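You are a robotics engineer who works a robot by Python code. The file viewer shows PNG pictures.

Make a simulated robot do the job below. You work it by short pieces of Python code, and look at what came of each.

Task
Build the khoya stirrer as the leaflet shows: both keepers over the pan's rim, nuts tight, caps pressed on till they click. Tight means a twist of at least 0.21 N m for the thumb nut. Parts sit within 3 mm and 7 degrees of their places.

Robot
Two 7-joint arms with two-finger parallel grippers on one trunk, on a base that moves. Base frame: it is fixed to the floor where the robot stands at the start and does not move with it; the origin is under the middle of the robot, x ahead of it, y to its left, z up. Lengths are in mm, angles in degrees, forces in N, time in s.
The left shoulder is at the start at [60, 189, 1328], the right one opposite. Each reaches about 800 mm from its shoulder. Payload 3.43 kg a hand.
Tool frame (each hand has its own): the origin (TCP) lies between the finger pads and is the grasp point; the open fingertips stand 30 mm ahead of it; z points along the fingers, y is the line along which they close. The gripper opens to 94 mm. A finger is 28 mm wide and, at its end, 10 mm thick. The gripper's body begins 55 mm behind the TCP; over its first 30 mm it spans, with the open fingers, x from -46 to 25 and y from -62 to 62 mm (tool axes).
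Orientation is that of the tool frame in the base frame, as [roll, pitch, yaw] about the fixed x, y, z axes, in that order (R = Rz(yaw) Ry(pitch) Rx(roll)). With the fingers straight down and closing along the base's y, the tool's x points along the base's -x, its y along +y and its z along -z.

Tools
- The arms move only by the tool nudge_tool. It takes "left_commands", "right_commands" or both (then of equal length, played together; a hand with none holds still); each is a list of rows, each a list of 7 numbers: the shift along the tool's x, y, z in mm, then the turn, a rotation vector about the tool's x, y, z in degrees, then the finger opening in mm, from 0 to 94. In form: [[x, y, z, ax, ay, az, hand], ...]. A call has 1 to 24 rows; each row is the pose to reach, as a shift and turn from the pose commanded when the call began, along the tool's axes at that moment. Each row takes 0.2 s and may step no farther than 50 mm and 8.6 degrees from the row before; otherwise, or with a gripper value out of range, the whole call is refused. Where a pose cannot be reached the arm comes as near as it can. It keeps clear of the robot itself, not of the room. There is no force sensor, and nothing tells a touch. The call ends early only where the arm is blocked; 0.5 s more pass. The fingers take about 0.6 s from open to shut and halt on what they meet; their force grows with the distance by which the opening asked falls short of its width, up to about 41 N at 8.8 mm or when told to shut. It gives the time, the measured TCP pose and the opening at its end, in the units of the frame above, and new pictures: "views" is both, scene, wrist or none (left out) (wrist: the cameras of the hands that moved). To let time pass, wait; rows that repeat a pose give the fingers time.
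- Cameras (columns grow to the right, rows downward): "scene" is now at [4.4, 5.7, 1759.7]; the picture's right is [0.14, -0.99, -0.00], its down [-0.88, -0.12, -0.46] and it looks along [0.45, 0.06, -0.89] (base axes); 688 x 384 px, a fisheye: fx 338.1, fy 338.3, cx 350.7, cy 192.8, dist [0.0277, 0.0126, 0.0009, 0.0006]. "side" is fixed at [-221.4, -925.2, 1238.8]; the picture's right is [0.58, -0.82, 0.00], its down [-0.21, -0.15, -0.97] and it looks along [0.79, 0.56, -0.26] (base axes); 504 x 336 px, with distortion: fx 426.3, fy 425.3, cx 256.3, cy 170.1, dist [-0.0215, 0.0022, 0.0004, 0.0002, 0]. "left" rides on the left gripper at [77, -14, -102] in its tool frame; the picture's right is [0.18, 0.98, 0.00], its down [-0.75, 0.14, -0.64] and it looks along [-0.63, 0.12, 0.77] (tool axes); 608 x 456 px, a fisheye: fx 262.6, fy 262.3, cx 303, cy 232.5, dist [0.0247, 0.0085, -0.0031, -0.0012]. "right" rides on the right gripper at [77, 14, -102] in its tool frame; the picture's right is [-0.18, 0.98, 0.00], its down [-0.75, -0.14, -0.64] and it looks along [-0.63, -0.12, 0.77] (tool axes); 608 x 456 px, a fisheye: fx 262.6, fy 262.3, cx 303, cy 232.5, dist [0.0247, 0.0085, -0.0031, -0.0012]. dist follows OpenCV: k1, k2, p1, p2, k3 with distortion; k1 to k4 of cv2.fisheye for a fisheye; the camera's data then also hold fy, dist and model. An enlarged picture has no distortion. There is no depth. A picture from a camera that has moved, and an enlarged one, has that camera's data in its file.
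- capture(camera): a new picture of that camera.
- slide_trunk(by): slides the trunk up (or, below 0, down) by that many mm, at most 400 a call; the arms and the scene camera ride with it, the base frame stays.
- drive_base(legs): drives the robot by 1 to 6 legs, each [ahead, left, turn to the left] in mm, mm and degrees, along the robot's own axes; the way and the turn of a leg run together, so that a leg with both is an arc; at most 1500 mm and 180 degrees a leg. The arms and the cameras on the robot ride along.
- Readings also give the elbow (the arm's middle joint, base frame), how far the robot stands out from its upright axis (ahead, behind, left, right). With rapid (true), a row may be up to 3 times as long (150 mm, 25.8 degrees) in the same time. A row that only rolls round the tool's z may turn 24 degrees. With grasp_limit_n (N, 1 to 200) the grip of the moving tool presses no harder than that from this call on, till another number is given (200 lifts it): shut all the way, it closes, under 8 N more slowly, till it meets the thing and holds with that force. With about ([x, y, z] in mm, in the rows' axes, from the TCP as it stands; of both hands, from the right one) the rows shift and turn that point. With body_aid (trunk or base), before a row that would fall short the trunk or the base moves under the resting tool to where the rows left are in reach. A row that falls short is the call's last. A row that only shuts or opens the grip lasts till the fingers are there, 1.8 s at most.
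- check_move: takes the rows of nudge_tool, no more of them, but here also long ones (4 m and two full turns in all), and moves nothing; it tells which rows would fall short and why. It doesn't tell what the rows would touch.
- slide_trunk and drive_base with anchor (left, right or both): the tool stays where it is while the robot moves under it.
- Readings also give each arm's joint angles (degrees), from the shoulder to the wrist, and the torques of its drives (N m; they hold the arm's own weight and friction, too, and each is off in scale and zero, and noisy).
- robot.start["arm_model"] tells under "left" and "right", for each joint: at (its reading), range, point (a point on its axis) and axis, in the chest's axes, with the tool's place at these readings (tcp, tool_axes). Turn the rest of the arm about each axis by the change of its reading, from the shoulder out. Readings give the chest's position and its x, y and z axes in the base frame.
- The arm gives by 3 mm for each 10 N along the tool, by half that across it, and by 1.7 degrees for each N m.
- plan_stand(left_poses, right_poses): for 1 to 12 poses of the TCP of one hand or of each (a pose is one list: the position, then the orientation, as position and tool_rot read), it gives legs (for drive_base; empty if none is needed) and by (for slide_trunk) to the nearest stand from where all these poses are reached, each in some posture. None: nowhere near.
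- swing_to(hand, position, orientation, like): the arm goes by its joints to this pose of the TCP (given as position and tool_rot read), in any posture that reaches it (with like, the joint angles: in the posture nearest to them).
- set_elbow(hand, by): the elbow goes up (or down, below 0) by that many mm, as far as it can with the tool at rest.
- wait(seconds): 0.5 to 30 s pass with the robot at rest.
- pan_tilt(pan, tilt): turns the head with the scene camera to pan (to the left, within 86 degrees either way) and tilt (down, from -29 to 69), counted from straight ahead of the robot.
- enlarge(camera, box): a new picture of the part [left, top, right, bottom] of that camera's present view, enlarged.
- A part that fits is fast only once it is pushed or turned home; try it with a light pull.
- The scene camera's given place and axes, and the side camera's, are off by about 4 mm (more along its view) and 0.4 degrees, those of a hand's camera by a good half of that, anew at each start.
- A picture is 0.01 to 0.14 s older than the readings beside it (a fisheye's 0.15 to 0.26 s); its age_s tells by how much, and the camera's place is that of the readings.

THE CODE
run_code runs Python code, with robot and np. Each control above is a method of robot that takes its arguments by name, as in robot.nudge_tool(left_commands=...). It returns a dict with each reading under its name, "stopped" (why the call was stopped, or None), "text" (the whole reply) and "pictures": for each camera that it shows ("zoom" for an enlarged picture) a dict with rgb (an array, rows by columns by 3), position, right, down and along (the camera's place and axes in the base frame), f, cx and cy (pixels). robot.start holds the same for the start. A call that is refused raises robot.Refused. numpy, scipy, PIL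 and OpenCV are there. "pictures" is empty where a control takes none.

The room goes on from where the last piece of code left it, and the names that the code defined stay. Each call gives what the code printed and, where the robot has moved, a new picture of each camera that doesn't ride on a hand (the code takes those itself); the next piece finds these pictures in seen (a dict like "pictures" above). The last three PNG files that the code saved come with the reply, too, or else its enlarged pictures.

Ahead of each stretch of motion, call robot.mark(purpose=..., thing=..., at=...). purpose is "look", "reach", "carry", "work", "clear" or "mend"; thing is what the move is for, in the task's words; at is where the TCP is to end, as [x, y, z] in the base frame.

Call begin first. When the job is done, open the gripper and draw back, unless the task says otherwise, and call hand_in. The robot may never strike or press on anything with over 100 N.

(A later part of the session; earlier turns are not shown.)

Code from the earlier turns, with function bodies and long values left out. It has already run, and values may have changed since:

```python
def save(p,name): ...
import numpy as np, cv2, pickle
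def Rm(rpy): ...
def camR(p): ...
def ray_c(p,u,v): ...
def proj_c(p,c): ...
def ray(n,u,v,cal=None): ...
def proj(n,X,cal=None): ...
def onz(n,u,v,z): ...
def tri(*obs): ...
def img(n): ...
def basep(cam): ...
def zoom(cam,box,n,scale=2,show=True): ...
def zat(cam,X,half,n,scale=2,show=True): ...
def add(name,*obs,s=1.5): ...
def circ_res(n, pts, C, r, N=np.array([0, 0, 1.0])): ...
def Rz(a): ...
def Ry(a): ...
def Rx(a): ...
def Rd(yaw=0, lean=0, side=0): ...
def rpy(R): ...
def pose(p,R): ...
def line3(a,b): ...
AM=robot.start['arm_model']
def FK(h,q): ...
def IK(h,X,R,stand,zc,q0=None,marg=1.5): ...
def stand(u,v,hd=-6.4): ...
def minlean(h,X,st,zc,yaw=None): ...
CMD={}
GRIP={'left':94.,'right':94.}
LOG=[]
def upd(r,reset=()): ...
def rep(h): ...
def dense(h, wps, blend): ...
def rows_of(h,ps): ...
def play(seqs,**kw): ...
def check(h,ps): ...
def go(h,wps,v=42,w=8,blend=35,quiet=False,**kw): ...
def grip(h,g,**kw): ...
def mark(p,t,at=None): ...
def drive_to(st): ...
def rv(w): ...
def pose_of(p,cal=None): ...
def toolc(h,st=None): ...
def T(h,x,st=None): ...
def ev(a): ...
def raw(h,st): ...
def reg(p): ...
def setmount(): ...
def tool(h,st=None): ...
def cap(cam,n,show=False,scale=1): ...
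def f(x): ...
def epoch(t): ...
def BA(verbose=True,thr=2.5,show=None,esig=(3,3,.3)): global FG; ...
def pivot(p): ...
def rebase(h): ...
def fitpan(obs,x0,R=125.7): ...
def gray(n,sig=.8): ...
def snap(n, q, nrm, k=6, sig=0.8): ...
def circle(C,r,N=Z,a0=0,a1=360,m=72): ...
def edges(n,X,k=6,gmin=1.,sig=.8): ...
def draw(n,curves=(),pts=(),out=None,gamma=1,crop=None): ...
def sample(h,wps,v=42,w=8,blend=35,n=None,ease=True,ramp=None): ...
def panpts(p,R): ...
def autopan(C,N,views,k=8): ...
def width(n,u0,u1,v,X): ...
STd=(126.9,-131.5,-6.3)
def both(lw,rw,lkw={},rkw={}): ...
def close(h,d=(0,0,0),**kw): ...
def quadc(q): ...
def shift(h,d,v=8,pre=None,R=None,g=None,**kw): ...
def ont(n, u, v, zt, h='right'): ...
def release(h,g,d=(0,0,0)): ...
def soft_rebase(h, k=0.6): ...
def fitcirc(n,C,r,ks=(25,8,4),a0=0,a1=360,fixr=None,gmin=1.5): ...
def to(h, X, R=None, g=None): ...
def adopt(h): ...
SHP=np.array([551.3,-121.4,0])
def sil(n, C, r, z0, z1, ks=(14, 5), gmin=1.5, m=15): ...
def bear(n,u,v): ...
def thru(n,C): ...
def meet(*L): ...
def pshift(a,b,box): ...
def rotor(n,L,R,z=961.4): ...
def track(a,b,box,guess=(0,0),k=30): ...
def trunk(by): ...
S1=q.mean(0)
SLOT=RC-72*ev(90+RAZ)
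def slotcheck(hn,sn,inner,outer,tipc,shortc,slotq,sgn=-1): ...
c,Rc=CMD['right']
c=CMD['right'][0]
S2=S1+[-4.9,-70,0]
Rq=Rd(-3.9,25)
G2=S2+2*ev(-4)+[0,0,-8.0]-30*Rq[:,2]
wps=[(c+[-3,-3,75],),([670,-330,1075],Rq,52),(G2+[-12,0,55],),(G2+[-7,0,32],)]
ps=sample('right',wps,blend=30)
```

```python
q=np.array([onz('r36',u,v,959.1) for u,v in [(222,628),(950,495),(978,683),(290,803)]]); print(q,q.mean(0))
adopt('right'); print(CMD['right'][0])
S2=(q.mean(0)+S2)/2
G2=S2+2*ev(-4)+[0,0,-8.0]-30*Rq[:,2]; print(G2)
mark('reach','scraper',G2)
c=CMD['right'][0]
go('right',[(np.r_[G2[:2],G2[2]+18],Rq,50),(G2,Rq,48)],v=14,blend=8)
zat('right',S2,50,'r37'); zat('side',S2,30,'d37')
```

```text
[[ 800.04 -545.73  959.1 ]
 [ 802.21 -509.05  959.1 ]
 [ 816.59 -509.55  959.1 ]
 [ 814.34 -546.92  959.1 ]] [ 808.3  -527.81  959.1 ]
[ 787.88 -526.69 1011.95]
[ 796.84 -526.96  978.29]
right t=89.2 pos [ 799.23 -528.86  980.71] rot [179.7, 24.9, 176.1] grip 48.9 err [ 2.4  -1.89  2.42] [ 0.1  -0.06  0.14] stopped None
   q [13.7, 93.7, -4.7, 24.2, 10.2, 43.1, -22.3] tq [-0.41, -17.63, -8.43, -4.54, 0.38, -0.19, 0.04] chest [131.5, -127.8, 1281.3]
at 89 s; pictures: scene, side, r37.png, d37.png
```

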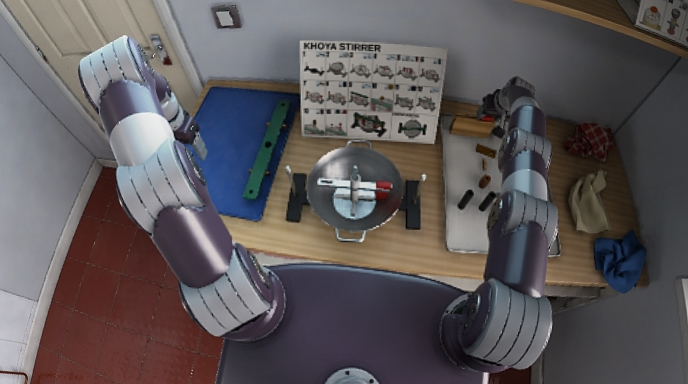

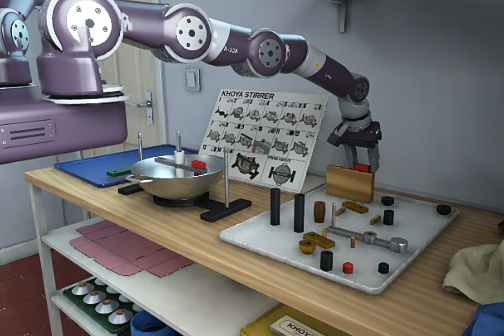

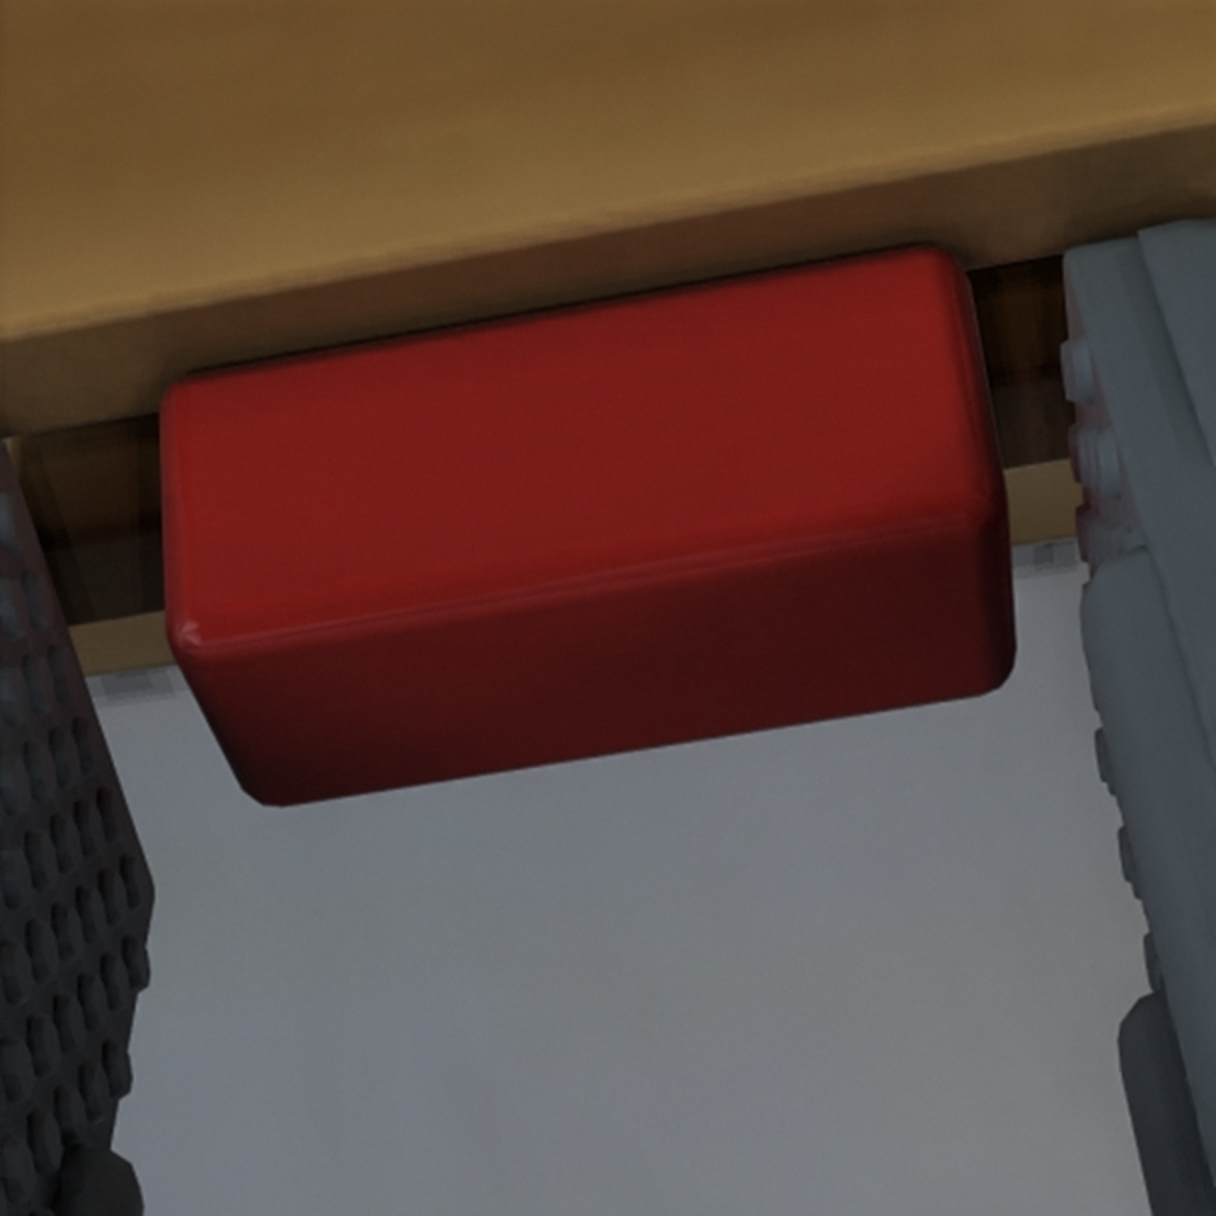

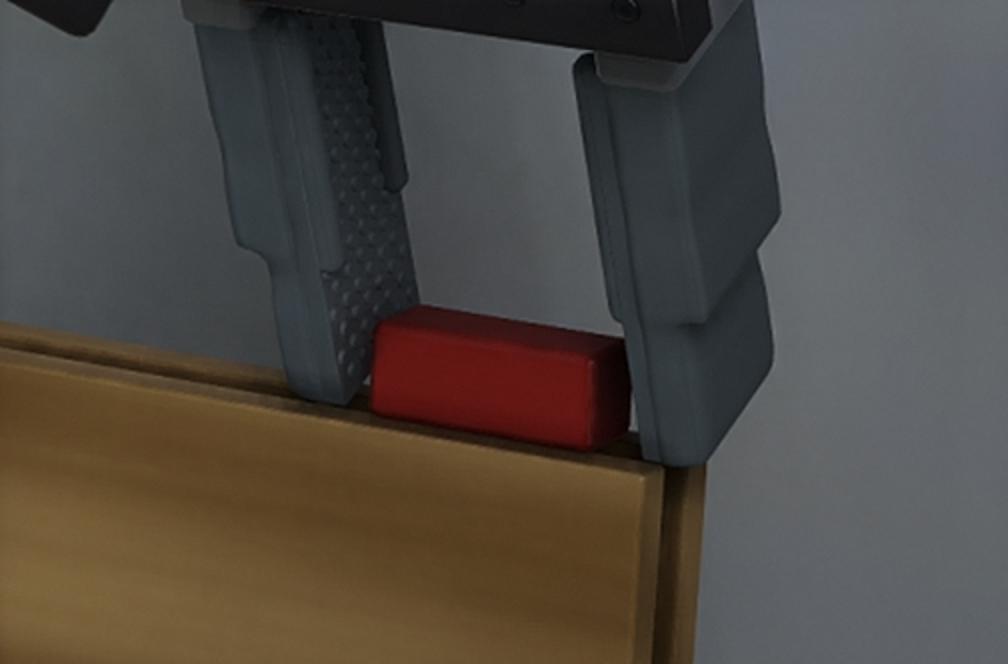

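```python
close('right',(0,0.7,0))
mark('carry','scraper',CMD['right'][0]+[0,0,86])
shift('right',[0,0,86],v=22)
o,R=tool('right')
zat('side',o+[12,0,-70],45,'d38'); zat('right',o+[12,0,-60],90,'r38')
```

```text
right t=90.6 pos [ 800.85 -526.96  978.11] rot [179.7, 25.0, 176.1] grip 36.5 err [ 4.01 -0.7  -0.18] [0.1  0.04 0.18] stopped None
   q [13.6, 93.6, -4.7, 24.2, 10.3, 43.3, -22.3] tq [1.11, -18.0, -8.45, -4.88, -0.17, -0.69, -0.04] chest [131.9, -127.8, 1281.1]
right t=92.8 pos [ 797.91 -527.5  1064.03] rot [179.9, 24.9, 176.1] grip 36.5 err [ 1.07 -1.23 -0.26] [0.05 0.15 0.09] stopped None
   q [13.6, 75.0, 1.3, 37.2, 10.2, 42.8, -22.2] tq [1.16, -21.43, -10.32, -5.88, 0.22, -0.65, -0.07] chest [130.6, -129.1, 1282.1]
at 93 s; pictures: scene, side, d38.png, r38.png
```

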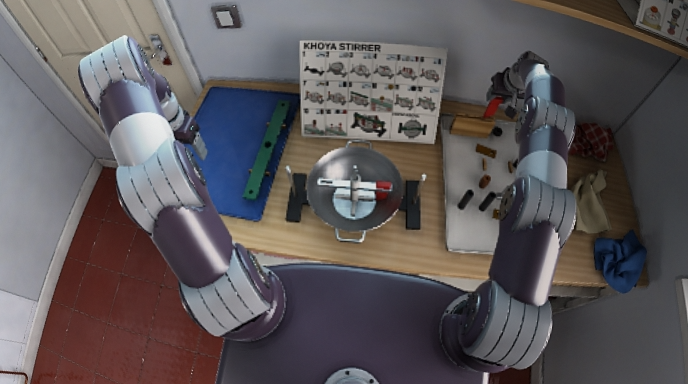

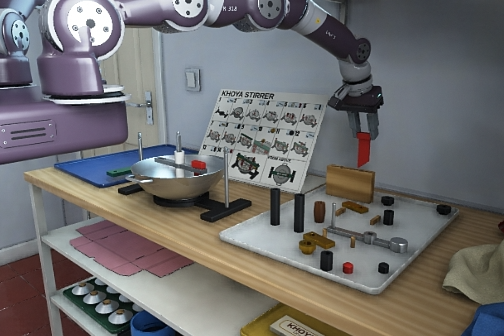

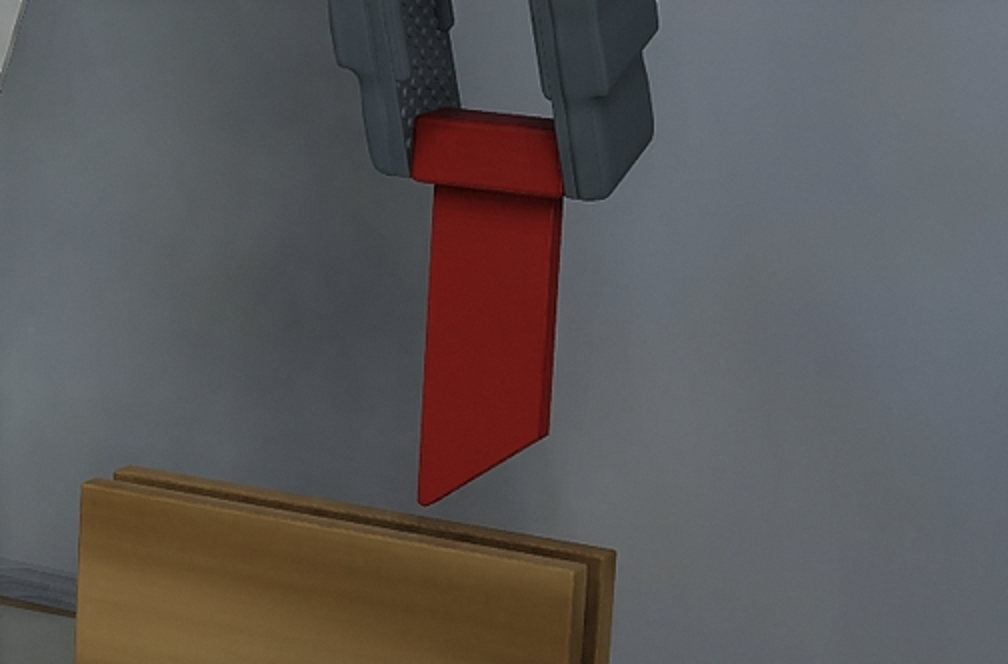

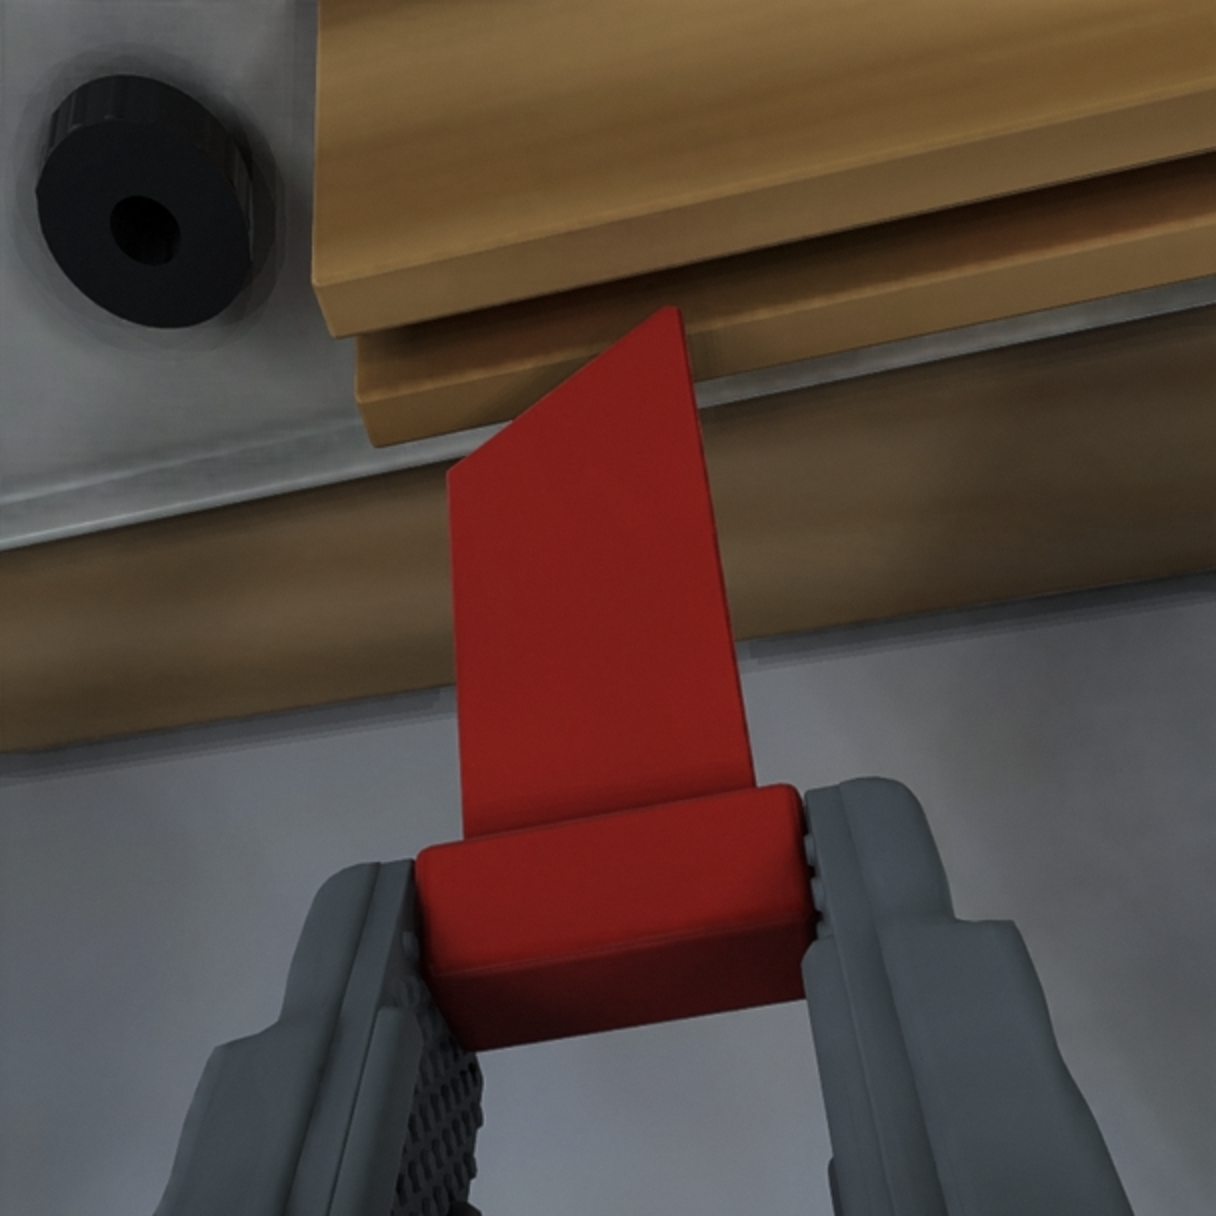

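```python
print(AM['right']['range'])
print(AM['right']['point'],AM['right']['axis'],AM['right']['at'],AM['right']['tcp'])
SL=np.array([550.2,-121.5,961.4])+72*ev(86.7)
print(SL)
for v in (-120,0,100,200,300):
  for u in (140,):
    st=stand(u,v)
    for zc in (1281,1350,1420,1500,1580):
        out=[]
        for dz in (0,90):
            R=Rd(176.7,25); X=SL+[0,0,7+dz]-30*R[:,2]
            e,q=IK('right',X,R,st,zc); out.append((round(e,1),np.round(q)))
        print(v,zc,out)
```

```text
[[-129.0, 129.0], [-18.0, 155.0], [-26.0, 95.0], [2.0, 147.0], [-164.0, 164.0], [-115.0, 55.0], [-172.0, 172.0]]
[[59.2, -186.8, -99.2], [59.1, -186.6, 0.8], [70.6, -221.1, 155.3], [117.3, -361.2, 223.2], [141.1, -432.5, 168.0], [171.8, -524.8, 11.9], [171.8, -525.0, -58.1]] [[0.0007, -0.0017, -1.0], [0.9487, 0.3161, 0.0001], [0.9487, 0.3161, 0.0001], [0.9487, 0.3161, 0.0001], [0.1672, -0.5015, -0.8488], [0.9486, 0.3164, -0.0001], [0.0006, -0.0024, -1.0]] [71.57, 13.35, 39.75, 95.09, -0.03, 31.77, -71.55] [171.9, -525.3, -193.1]
[554.34 -49.62 961.4 ]
-120 1281 [(np.float64(41.3), array([ -36.,   74.,  -12.,   78.,   16.,   53., -157.])), (np.float64(57.9), array([ -36.,   60.,  -12.,   88.,   16.,   53., -156.]))]
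-120 1350 [(np.float64(35.3), array([ -36.,   85.,  -12.,   68.,   16.,   53., -158.])), (np.float64(44.3), array([ -36.,   71.,  -12.,   81.,   16.,   53., -157.]))]
-120 1420 [(np.float64(36.0), array([ -36.,   97.,  -12.,   56.,   16.,   53., -158.])), (np.float64(36.4), array([ -36.,   82.,  -12.,   71.,   16.,   53., -158.]))]
-120 1500 [(np.float64(40.9), array([ -35.,  119.,  -12.,   23., -162.,  -66.,   23.])), (np.float64(35.4), array([ -36.,   95.,  -12.,   58.,   16.,   53., -158.]))]
-120 1580 [(np.float64(72.4), array([ -36.,  125.,  -12.,   24.,   15.,   53., -156.])), (np.float64(44.9), array([ -36.,  109.,  -12.,   43.,   16.,   53., -157.]))]
0 1281 [(np.float64(17.3), array([ -24.,   70.,  -12.,   89.,   11.,   53., -167.])), (np.float64(37.3), array([ -24.,   56.,  -12.,   99.,   11.,   53., -166.]))]
0 1350 [(np.float64(9.3), array([ -24.,   82.,  -12.,   79.,   11.,   53., -167.])), (np.float64(21.0), array([ -24.,   67.,  -12.,   91.,   11.,   53., -166.]))]
0 1420 [(np.float64(8.1), array([ -24.,   94.,  -12.,   67.,   11.,   53., -167.])), (np.float64(10.9), array([ -24.,   78.,  -12.,   82.,   11.,   53., -167.]))]
0 1500 [(np.float64(16.4), array([ -24.,  109.,  -12.,   51.,   11.,   53., -167.])), (np.float64(7.8), array([ -24.,   92.,  -12.,   69.,   11.,   53., -167.]))]
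0 1580 [(np.float64(38.1), array([ -24.,  124.,  -12.,   32.,   11.,   53., -166.])), (np.float64(14.7), array([ -24.,  107.,  -12.,   53.,   11.,   53., -167.]))]
100 1281 [(np.float64(11.1), array([ -14.,   68.,  -12.,   94.,    4.,   53., -170.])), (np.float64(27.9), array([ -14.,   53.,  -12.,  105.,    4.,   53., -170.]))]
100 1350 [(np.float64(10.4), array([ -14.,   67.,   15.,   69.,    4.,   53., -170.])), (np.float64(13.2), array([ -14.,   65.,  -12.,   97.,    4.,   53., -170.]))]
100 1420 [(np.float64(10.3), array([ -14.,   76.,   22.,   53.,    4.,   53., -170.])), (np.float64(10.5), array([ -14.,   83.,  -24.,   93.,    4.,   53., -170.]))]
100 1500 [(np.float64(10.3), array([ -14.,  108.,  -12.,   55.,    4.,   53., -170.])), (np.float64(10.3), array([ -14.,   74.,   22.,   55.,    4.,   53., -170.]))]
100 1580 [(np.float64(23.2), array([ -14.,  124.,  -12.,   36.,    4.,   53., -170.])), (np.float64(10.3), array([ -14.,  100.,    0.,   51.,    4.,   53., -170.]))]
200 1281 [(np.float64(21.7), array([  2.,  68., -12.,  97.,   2.,  53., 170.])), (np.float64(30.9), array([  2.,  52., -12., 107.,   2.,  53., 170.]))]
200 1350 [(np.float64(21.1), array([  2.,  78., -12.,  91.,   3.,  48., 170.])), (np.float64(22.1), array([  2.,  64., -12.,  99.,   2.,  53., 170.]))]
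200 1420 [(np.float64(20.8), array([  2.,  90., -12.,  80.,   3.,  46., 170.])), (np.float64(21.2), array([  2.,  75., -12.,  93.,   3.,  49., 170.]))]
200 1500 [(np.float64(21.3), array([  2., 106., -12.,  62.,   3.,  49., 170.])), (np.float64(20.8), array([  2.,  88., -12.,  82.,   3.,  46., 170.]))]
200 1580 [(np.float64(26.6), array([  2., 124., -12.,  37.,   2.,  53., 170.])), (np.float64(21.2), array([  2., 104., -12.,  65.,   3.,  48., 170.]))]
300 1281 [(np.float64(3.2), array([ 12.,  69., -12.,  94.,  -7.,  53., 170.])), (np.float64(24.8), array([ 12.,  53., -12., 105.,  -8.,  53., 170.]))]
300 1350 [(np.float64(1.4), array([ 12.,  64.,  20.,  67.,  -7.,  53., 170.])), (np.float64(7.1), array([ 12.,  65., -12.,  97.,  -8.,  53., 170.]))]
300 1420 [(np.float64(1.4), array([ 12.,  75.,  24.,  52.,  -7.,  53., 170.])), (np.float64(1.4), array([ 12.,  64.,  14.,  73.,  -7.,  53., 170.]))]
300 1500 [(np.float64(1.4), array([ 12., 104.,  -5.,  51.,  -7.,  53., 170.])), (np.float64(1.4), array([ 12.,  73.,  25.,  53.,  -7.,  53., 170.]))]
300 1580 [(np.float64(20.0), array([ 12., 124., -12.,  36.,  -7.,  53., 170.])), (np.float64(1.4), array([ 12.,  98.,   5.,  48.,  -7.,  53., 170.]))]
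at 93 s; pictures: none, as the robot has not moved
```

```python
print(sorted(set((round(l['time']),l['left_grip_width']) for l in LOG if 'left_grip_width' in l))[:60])
zat('side',[550,-121.5,1000],26,'d39')
zat('scene',[550,-121.5,975],48,'s39')
zat('side',[550,-121.5,975],60,'d39w')
```

```text
[(2, 94.0), (6, 44.3), (8, 5.1), (8, 30.3), (9, 5.0), (11, 9.9), (17, 11.4), (20, 11.4), (21, 11.3), (23, 34.0), (27, 35.6), (29, 34.5), (30, 9.5), (34, 9.5), (36, 9.5), (37, 9.5), (38, 35.7), (44, 59.7), (46, 59.7), (50, 59.7), (51, 59.7), (52, 59.7), (54, 59.7), (55, 59.7), (58, 59.7), (60, 59.7), (63, 59.7), (65, 59.7), (67, 59.7), (68, 59.7), (71, 59.7), (72, 59.7), (74, 59.7), (76, 59.7), (77, 59.7), (80, 59.7), (82, 59.7), (83, 59.7), (84, 59.7), (88, 59.7), (89, 59.7), (91, 59.7), (93, 59.7)]
at 93 s; pictures: d39.png, s39.png, d39w.png
```

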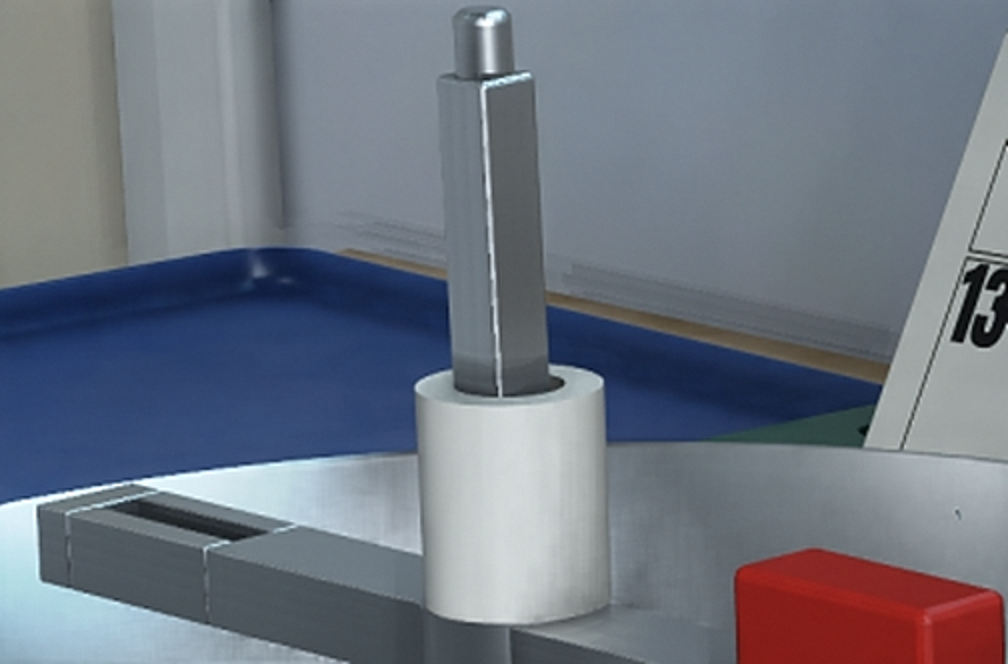

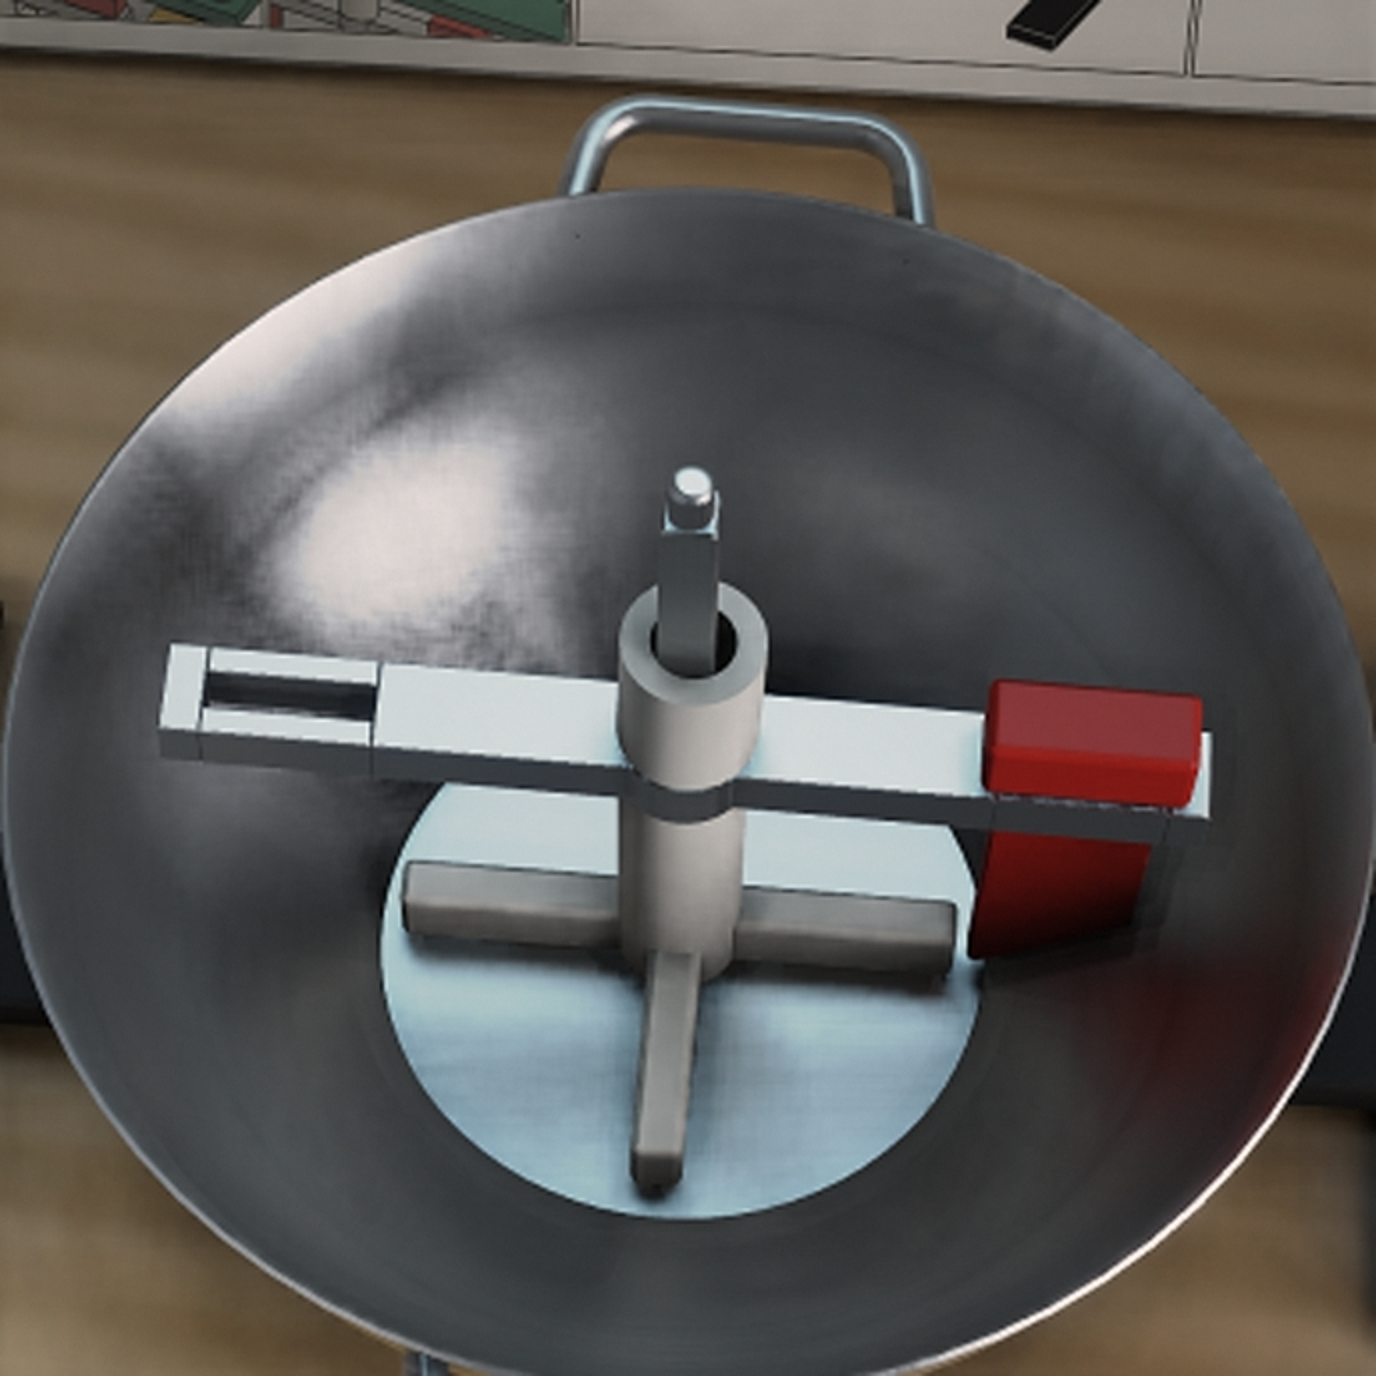

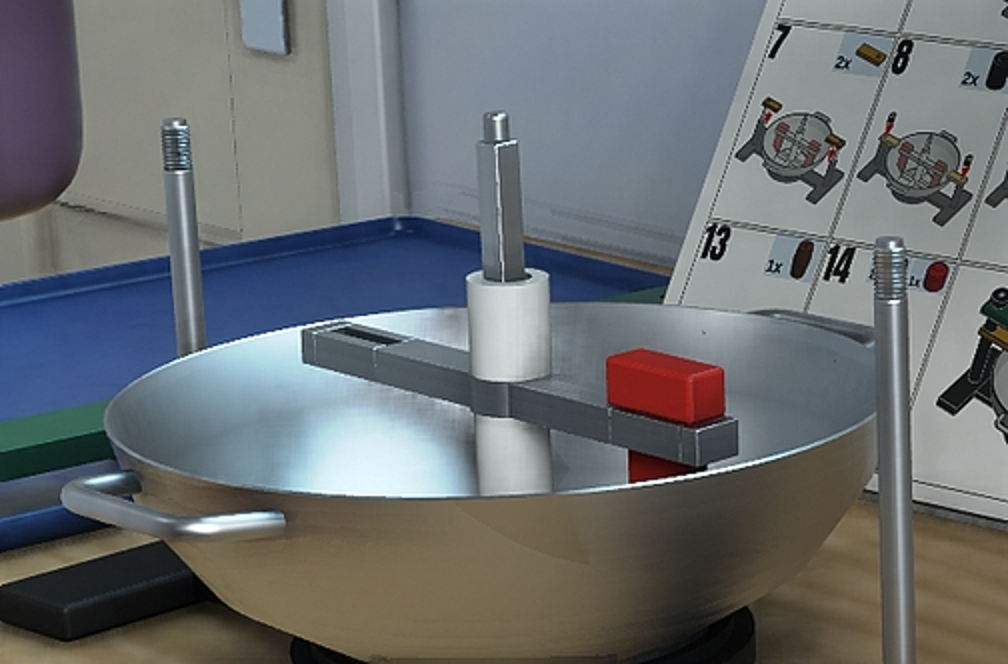

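```python
TIP0,e=tri(('d39',481,12),('s39',691,484)); print(TIP0,e, onz('s39',691,484,1045.2))
RC0=rotor('s39',(165,686),(1211,773))
adopt('left')
C=np.array([550.3,-121.5,0])
R0=Rd(87)
GL=C+[0,0,1036]
wps=[(np.array([575,170,1105]),Rd(20),50),(C+[0,10,1100],R0,36),(C+[0,0,1078],R0,34),(GL,R0,32)]
ps=sample('left',wps,v=40,w=8,blend=30)
print(len(ps),check('left',ps)['text'])
for yaw in (87,0,-93): print(IK('left',GL,Rd(yaw),STd,1281))
print([np.round(p[0]) for p in ps])
```

```text
[ 550.32 -121.03 1045.35] [0.05 0.05] [ 550.37 -121.   1045.2 ]
s39 [ 550.46 -121.15  961.4 ] 189.4683715553003 -3.9374759931158074
16 every row is in reach
(np.float64(5.002614001360079e-07), array([-20.46,  34.4 ,  21.62,  99.36,  -0.18,  24.68, 113.94]))
(np.float64(4.133514577364154e-08), array([-20.47,  32.89,  24.5 ,  97.48,  -0.18,  25.2 ,  26.93]))
(np.float64(7.022070641863952e-08), array([-20.46,  42.96,   5.19, 109.41,  -0.2 ,  22.5 , -66.05]))
[array([ 587.,  283., 1071.]), array([ 583.,  248., 1081.]), array([ 580.,  214., 1092.]), array([ 576.,  180., 1101.]), array([ 573.,  147., 1104.]), array([ 570.,  116., 1104.]), array([ 568.,   85., 1103.]), array([ 565.,   53., 1103.]), array([ 562.,   22., 1102.]), array([ 559.,   -9., 1102.]), array([ 557.,  -40., 1101.]), array([ 554.,  -72., 1101.]), array([ 551., -104., 1100.]), array([ 550., -121., 1073.]), array([ 550., -122., 1047.]), array([ 550., -122., 1036.])]
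at 93 s; pictures: scene, side
```

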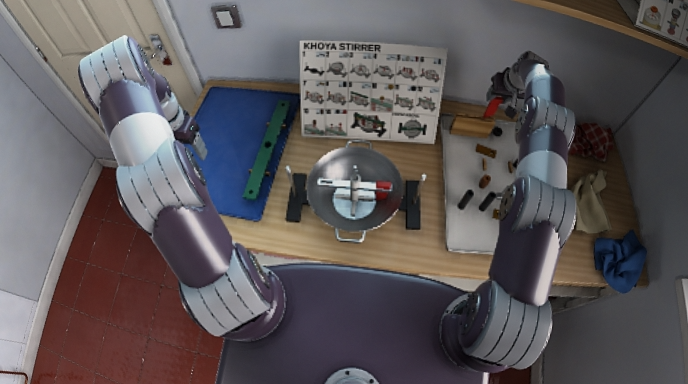

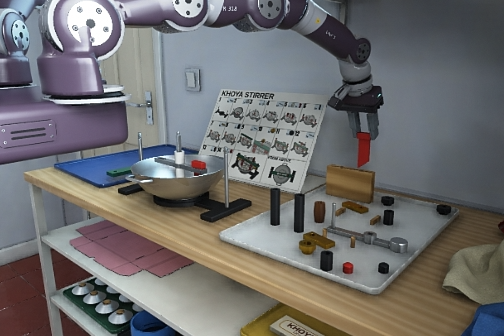

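```python
mark('reach','shaft',GL)
ps=sample('left',wps,v=38,w=8,blend=30,ramp=2.5); print(len(ps))
play({'left':ps}); rep('left')
zat('left',[550.3,-121.2,1020],75,'l40'); zat('side',[550,-121.5,1015],30,'d40')
```

```text
17
left t=97.3 pos [ 547.69 -120.17 1035.05] rot [179.8, 0.1, -93.2] grip 32.7 err [-2.61  1.33 -0.95] [ 0.04  0.05 -0.44] stopped None
   q [-20.4, 36.5, 15.7, 105.4, -0.1, 22.3, 113.7] tq [0.21, -9.99, -9.24, -2.93, -0.06, -0.04, 0.1] chest [131.7, -130.9, 1282.5]
at 97 s; pictures: scene, side, l40.png, d40.png
```

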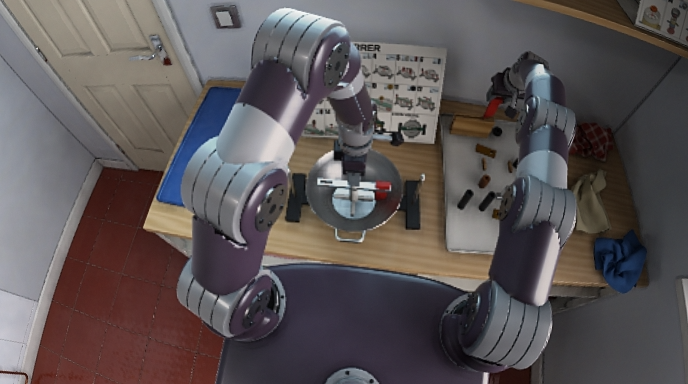

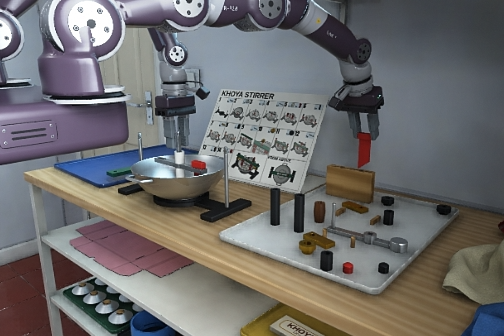

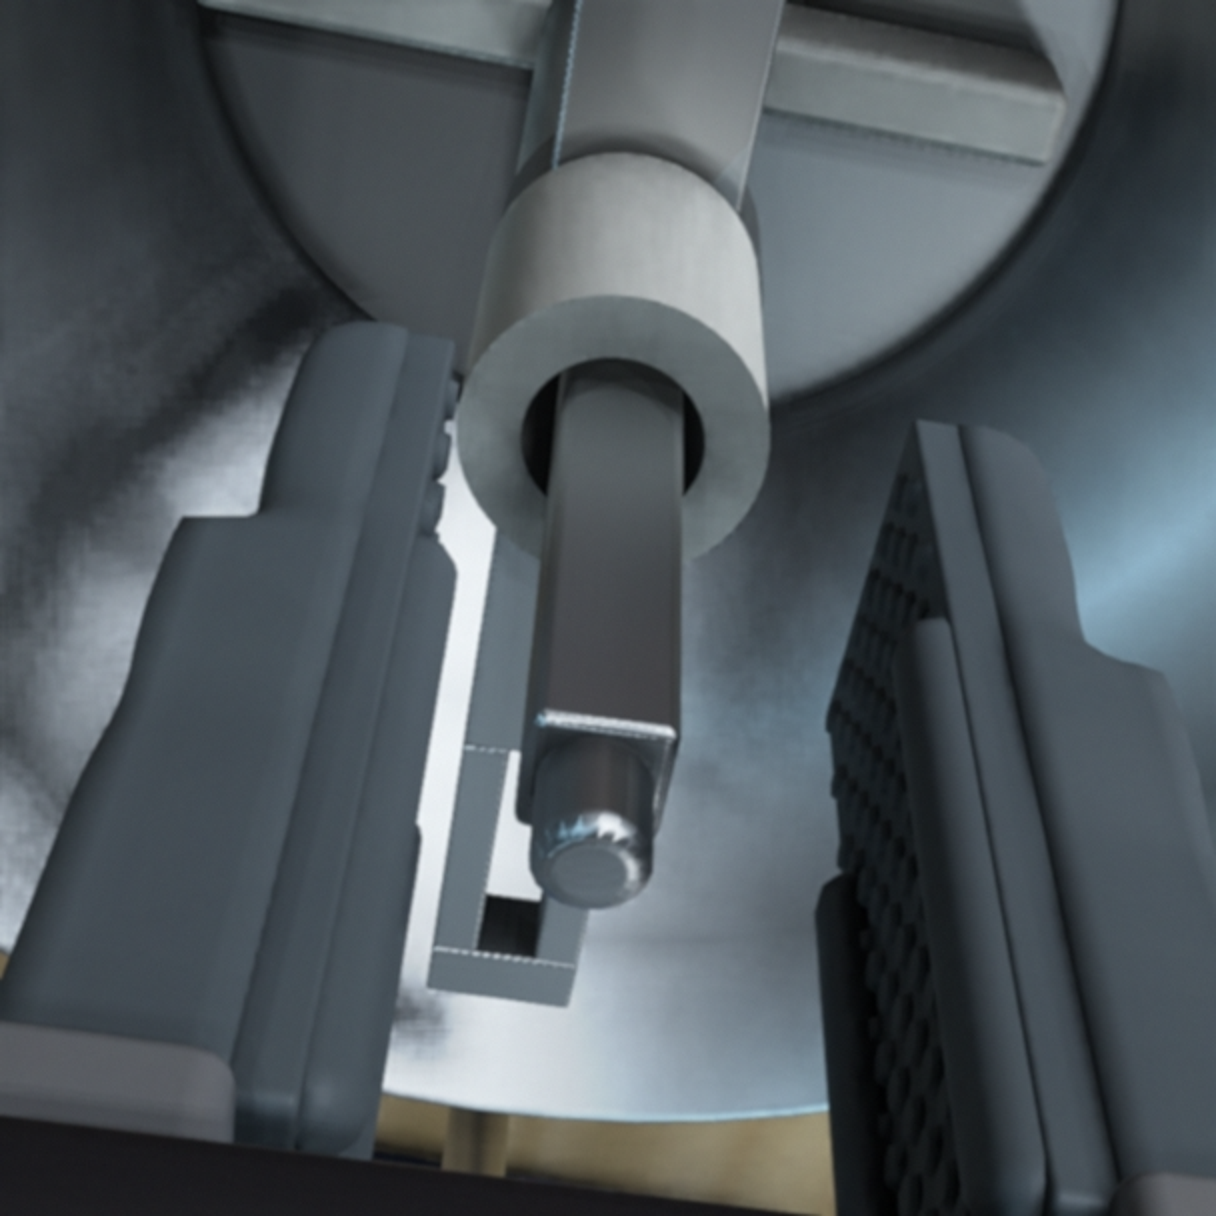

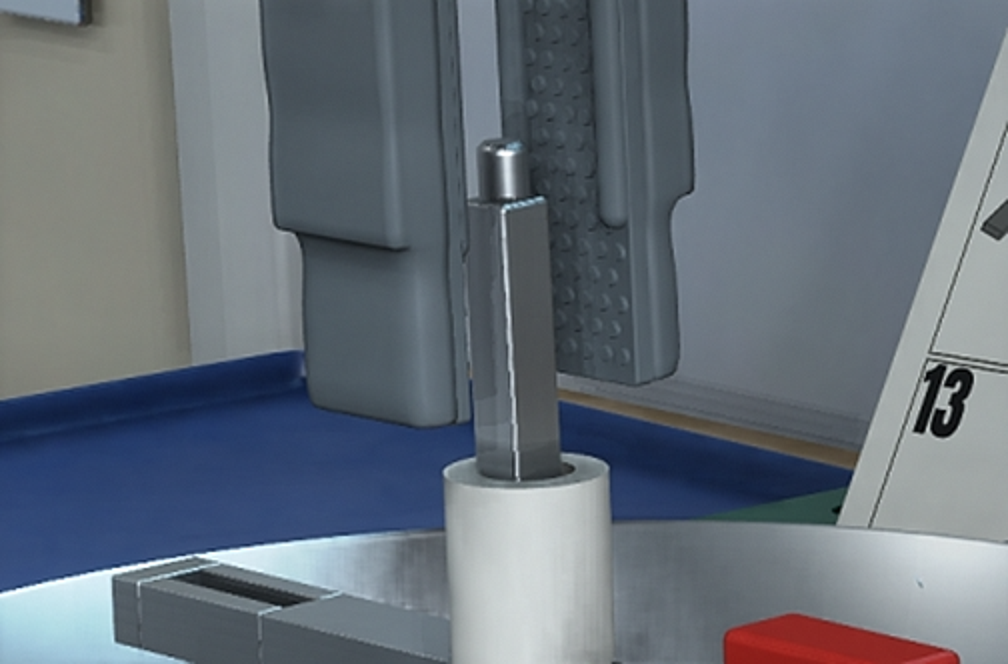

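```python
o,R=toolc('left'); print(o,tool('left')[0])
for zt in (-9.3,-10.3,-11.3):
    a=ont('l40',589,870,zt,'left'); print(zt,a, 'world offset',R@a)
q=[ont('l40',u,v,-1.8,'left') for u,v in [(537,712),(679,728),(517,822)]]; print(q, np.degrees(np.arctan2(*(q[1]-q[0])[[0,1]])))
print(onz('l40',589,870,1045.3), tri(('l40',589,870),('d40',499,143)))
# finger corners in the side picture
for p in [(14,16.3,30),(14,-16.3,30),(-14,16.3,30),(-14,-16.3,30),(0,0,30)]:
    print(p,proj('d40',T('left',p)))
```

```text
[ 547.69 -120.17 1035.05] [ 547.69 -120.17 1035.05]
-9.3 [-0.84 -3.45 -9.3 ] world offset [3.5  0.62 9.3 ]
-10.3 [  0.03  -3.55 -10.3 ] world offset [ 3.55 -0.25 10.3 ]
-11.3 [  0.89  -3.65 -11.3 ] world offset [ 3.6  -1.12 11.3 ]
[array([ 5.18, -8.04, -1.8 ]), array([ 5.65,  1.06, -1.8 ]), array([-4.06, -8.07, -1.8 ])] 2.9024919552217106
[ 551.24 -120.38 1045.3 ] (array([ 551.15, -120.12, 1045.2 ]), array([0.15, 0.15]))
(14, 16.3, 30) [477.18 426.67]
(14, -16.3, 30) [635.31 391.95]
(-14, 16.3, 30) [359.4  403.53]
(-14, -16.3, 30) [517.7  369.83]
(0, 0, 30) [497.82 397.72]
at 97 s; pictures: none, as the robot has not moved
```

```python
c,R=CMD['left']; c2=c+[3.1,-0.8,0]
play({'left':[(c2,R,24),(c2,R,17),(c2,R,0)]}); rep('left')
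zat('left',[550.3,-121.2,1020],75,'l41'); zat('side',[550,-121.5,1015],30,'d41'); zat('scene',[550,-121.5,975],48,'s41')
```

```text
left t=98.5 pos [ 551.77 -120.88 1034.87] rot [-179.9, 0.2, -93.2] grip 9.3 err [-1.63  1.42 -1.13] [ 0.15 -0.19 -0.33] stopped None
   q [-20.3, 36.8, 15.5, 104.8, -0.6, 22.6, 114.2] tq [-0.51, -10.22, -9.39, -3.13, -0.07, 0.12, 0.11] chest [132.0, -130.8, 1282.5]
at 99 s; pictures: scene, side, l41.png, d41.png, s41.png
```

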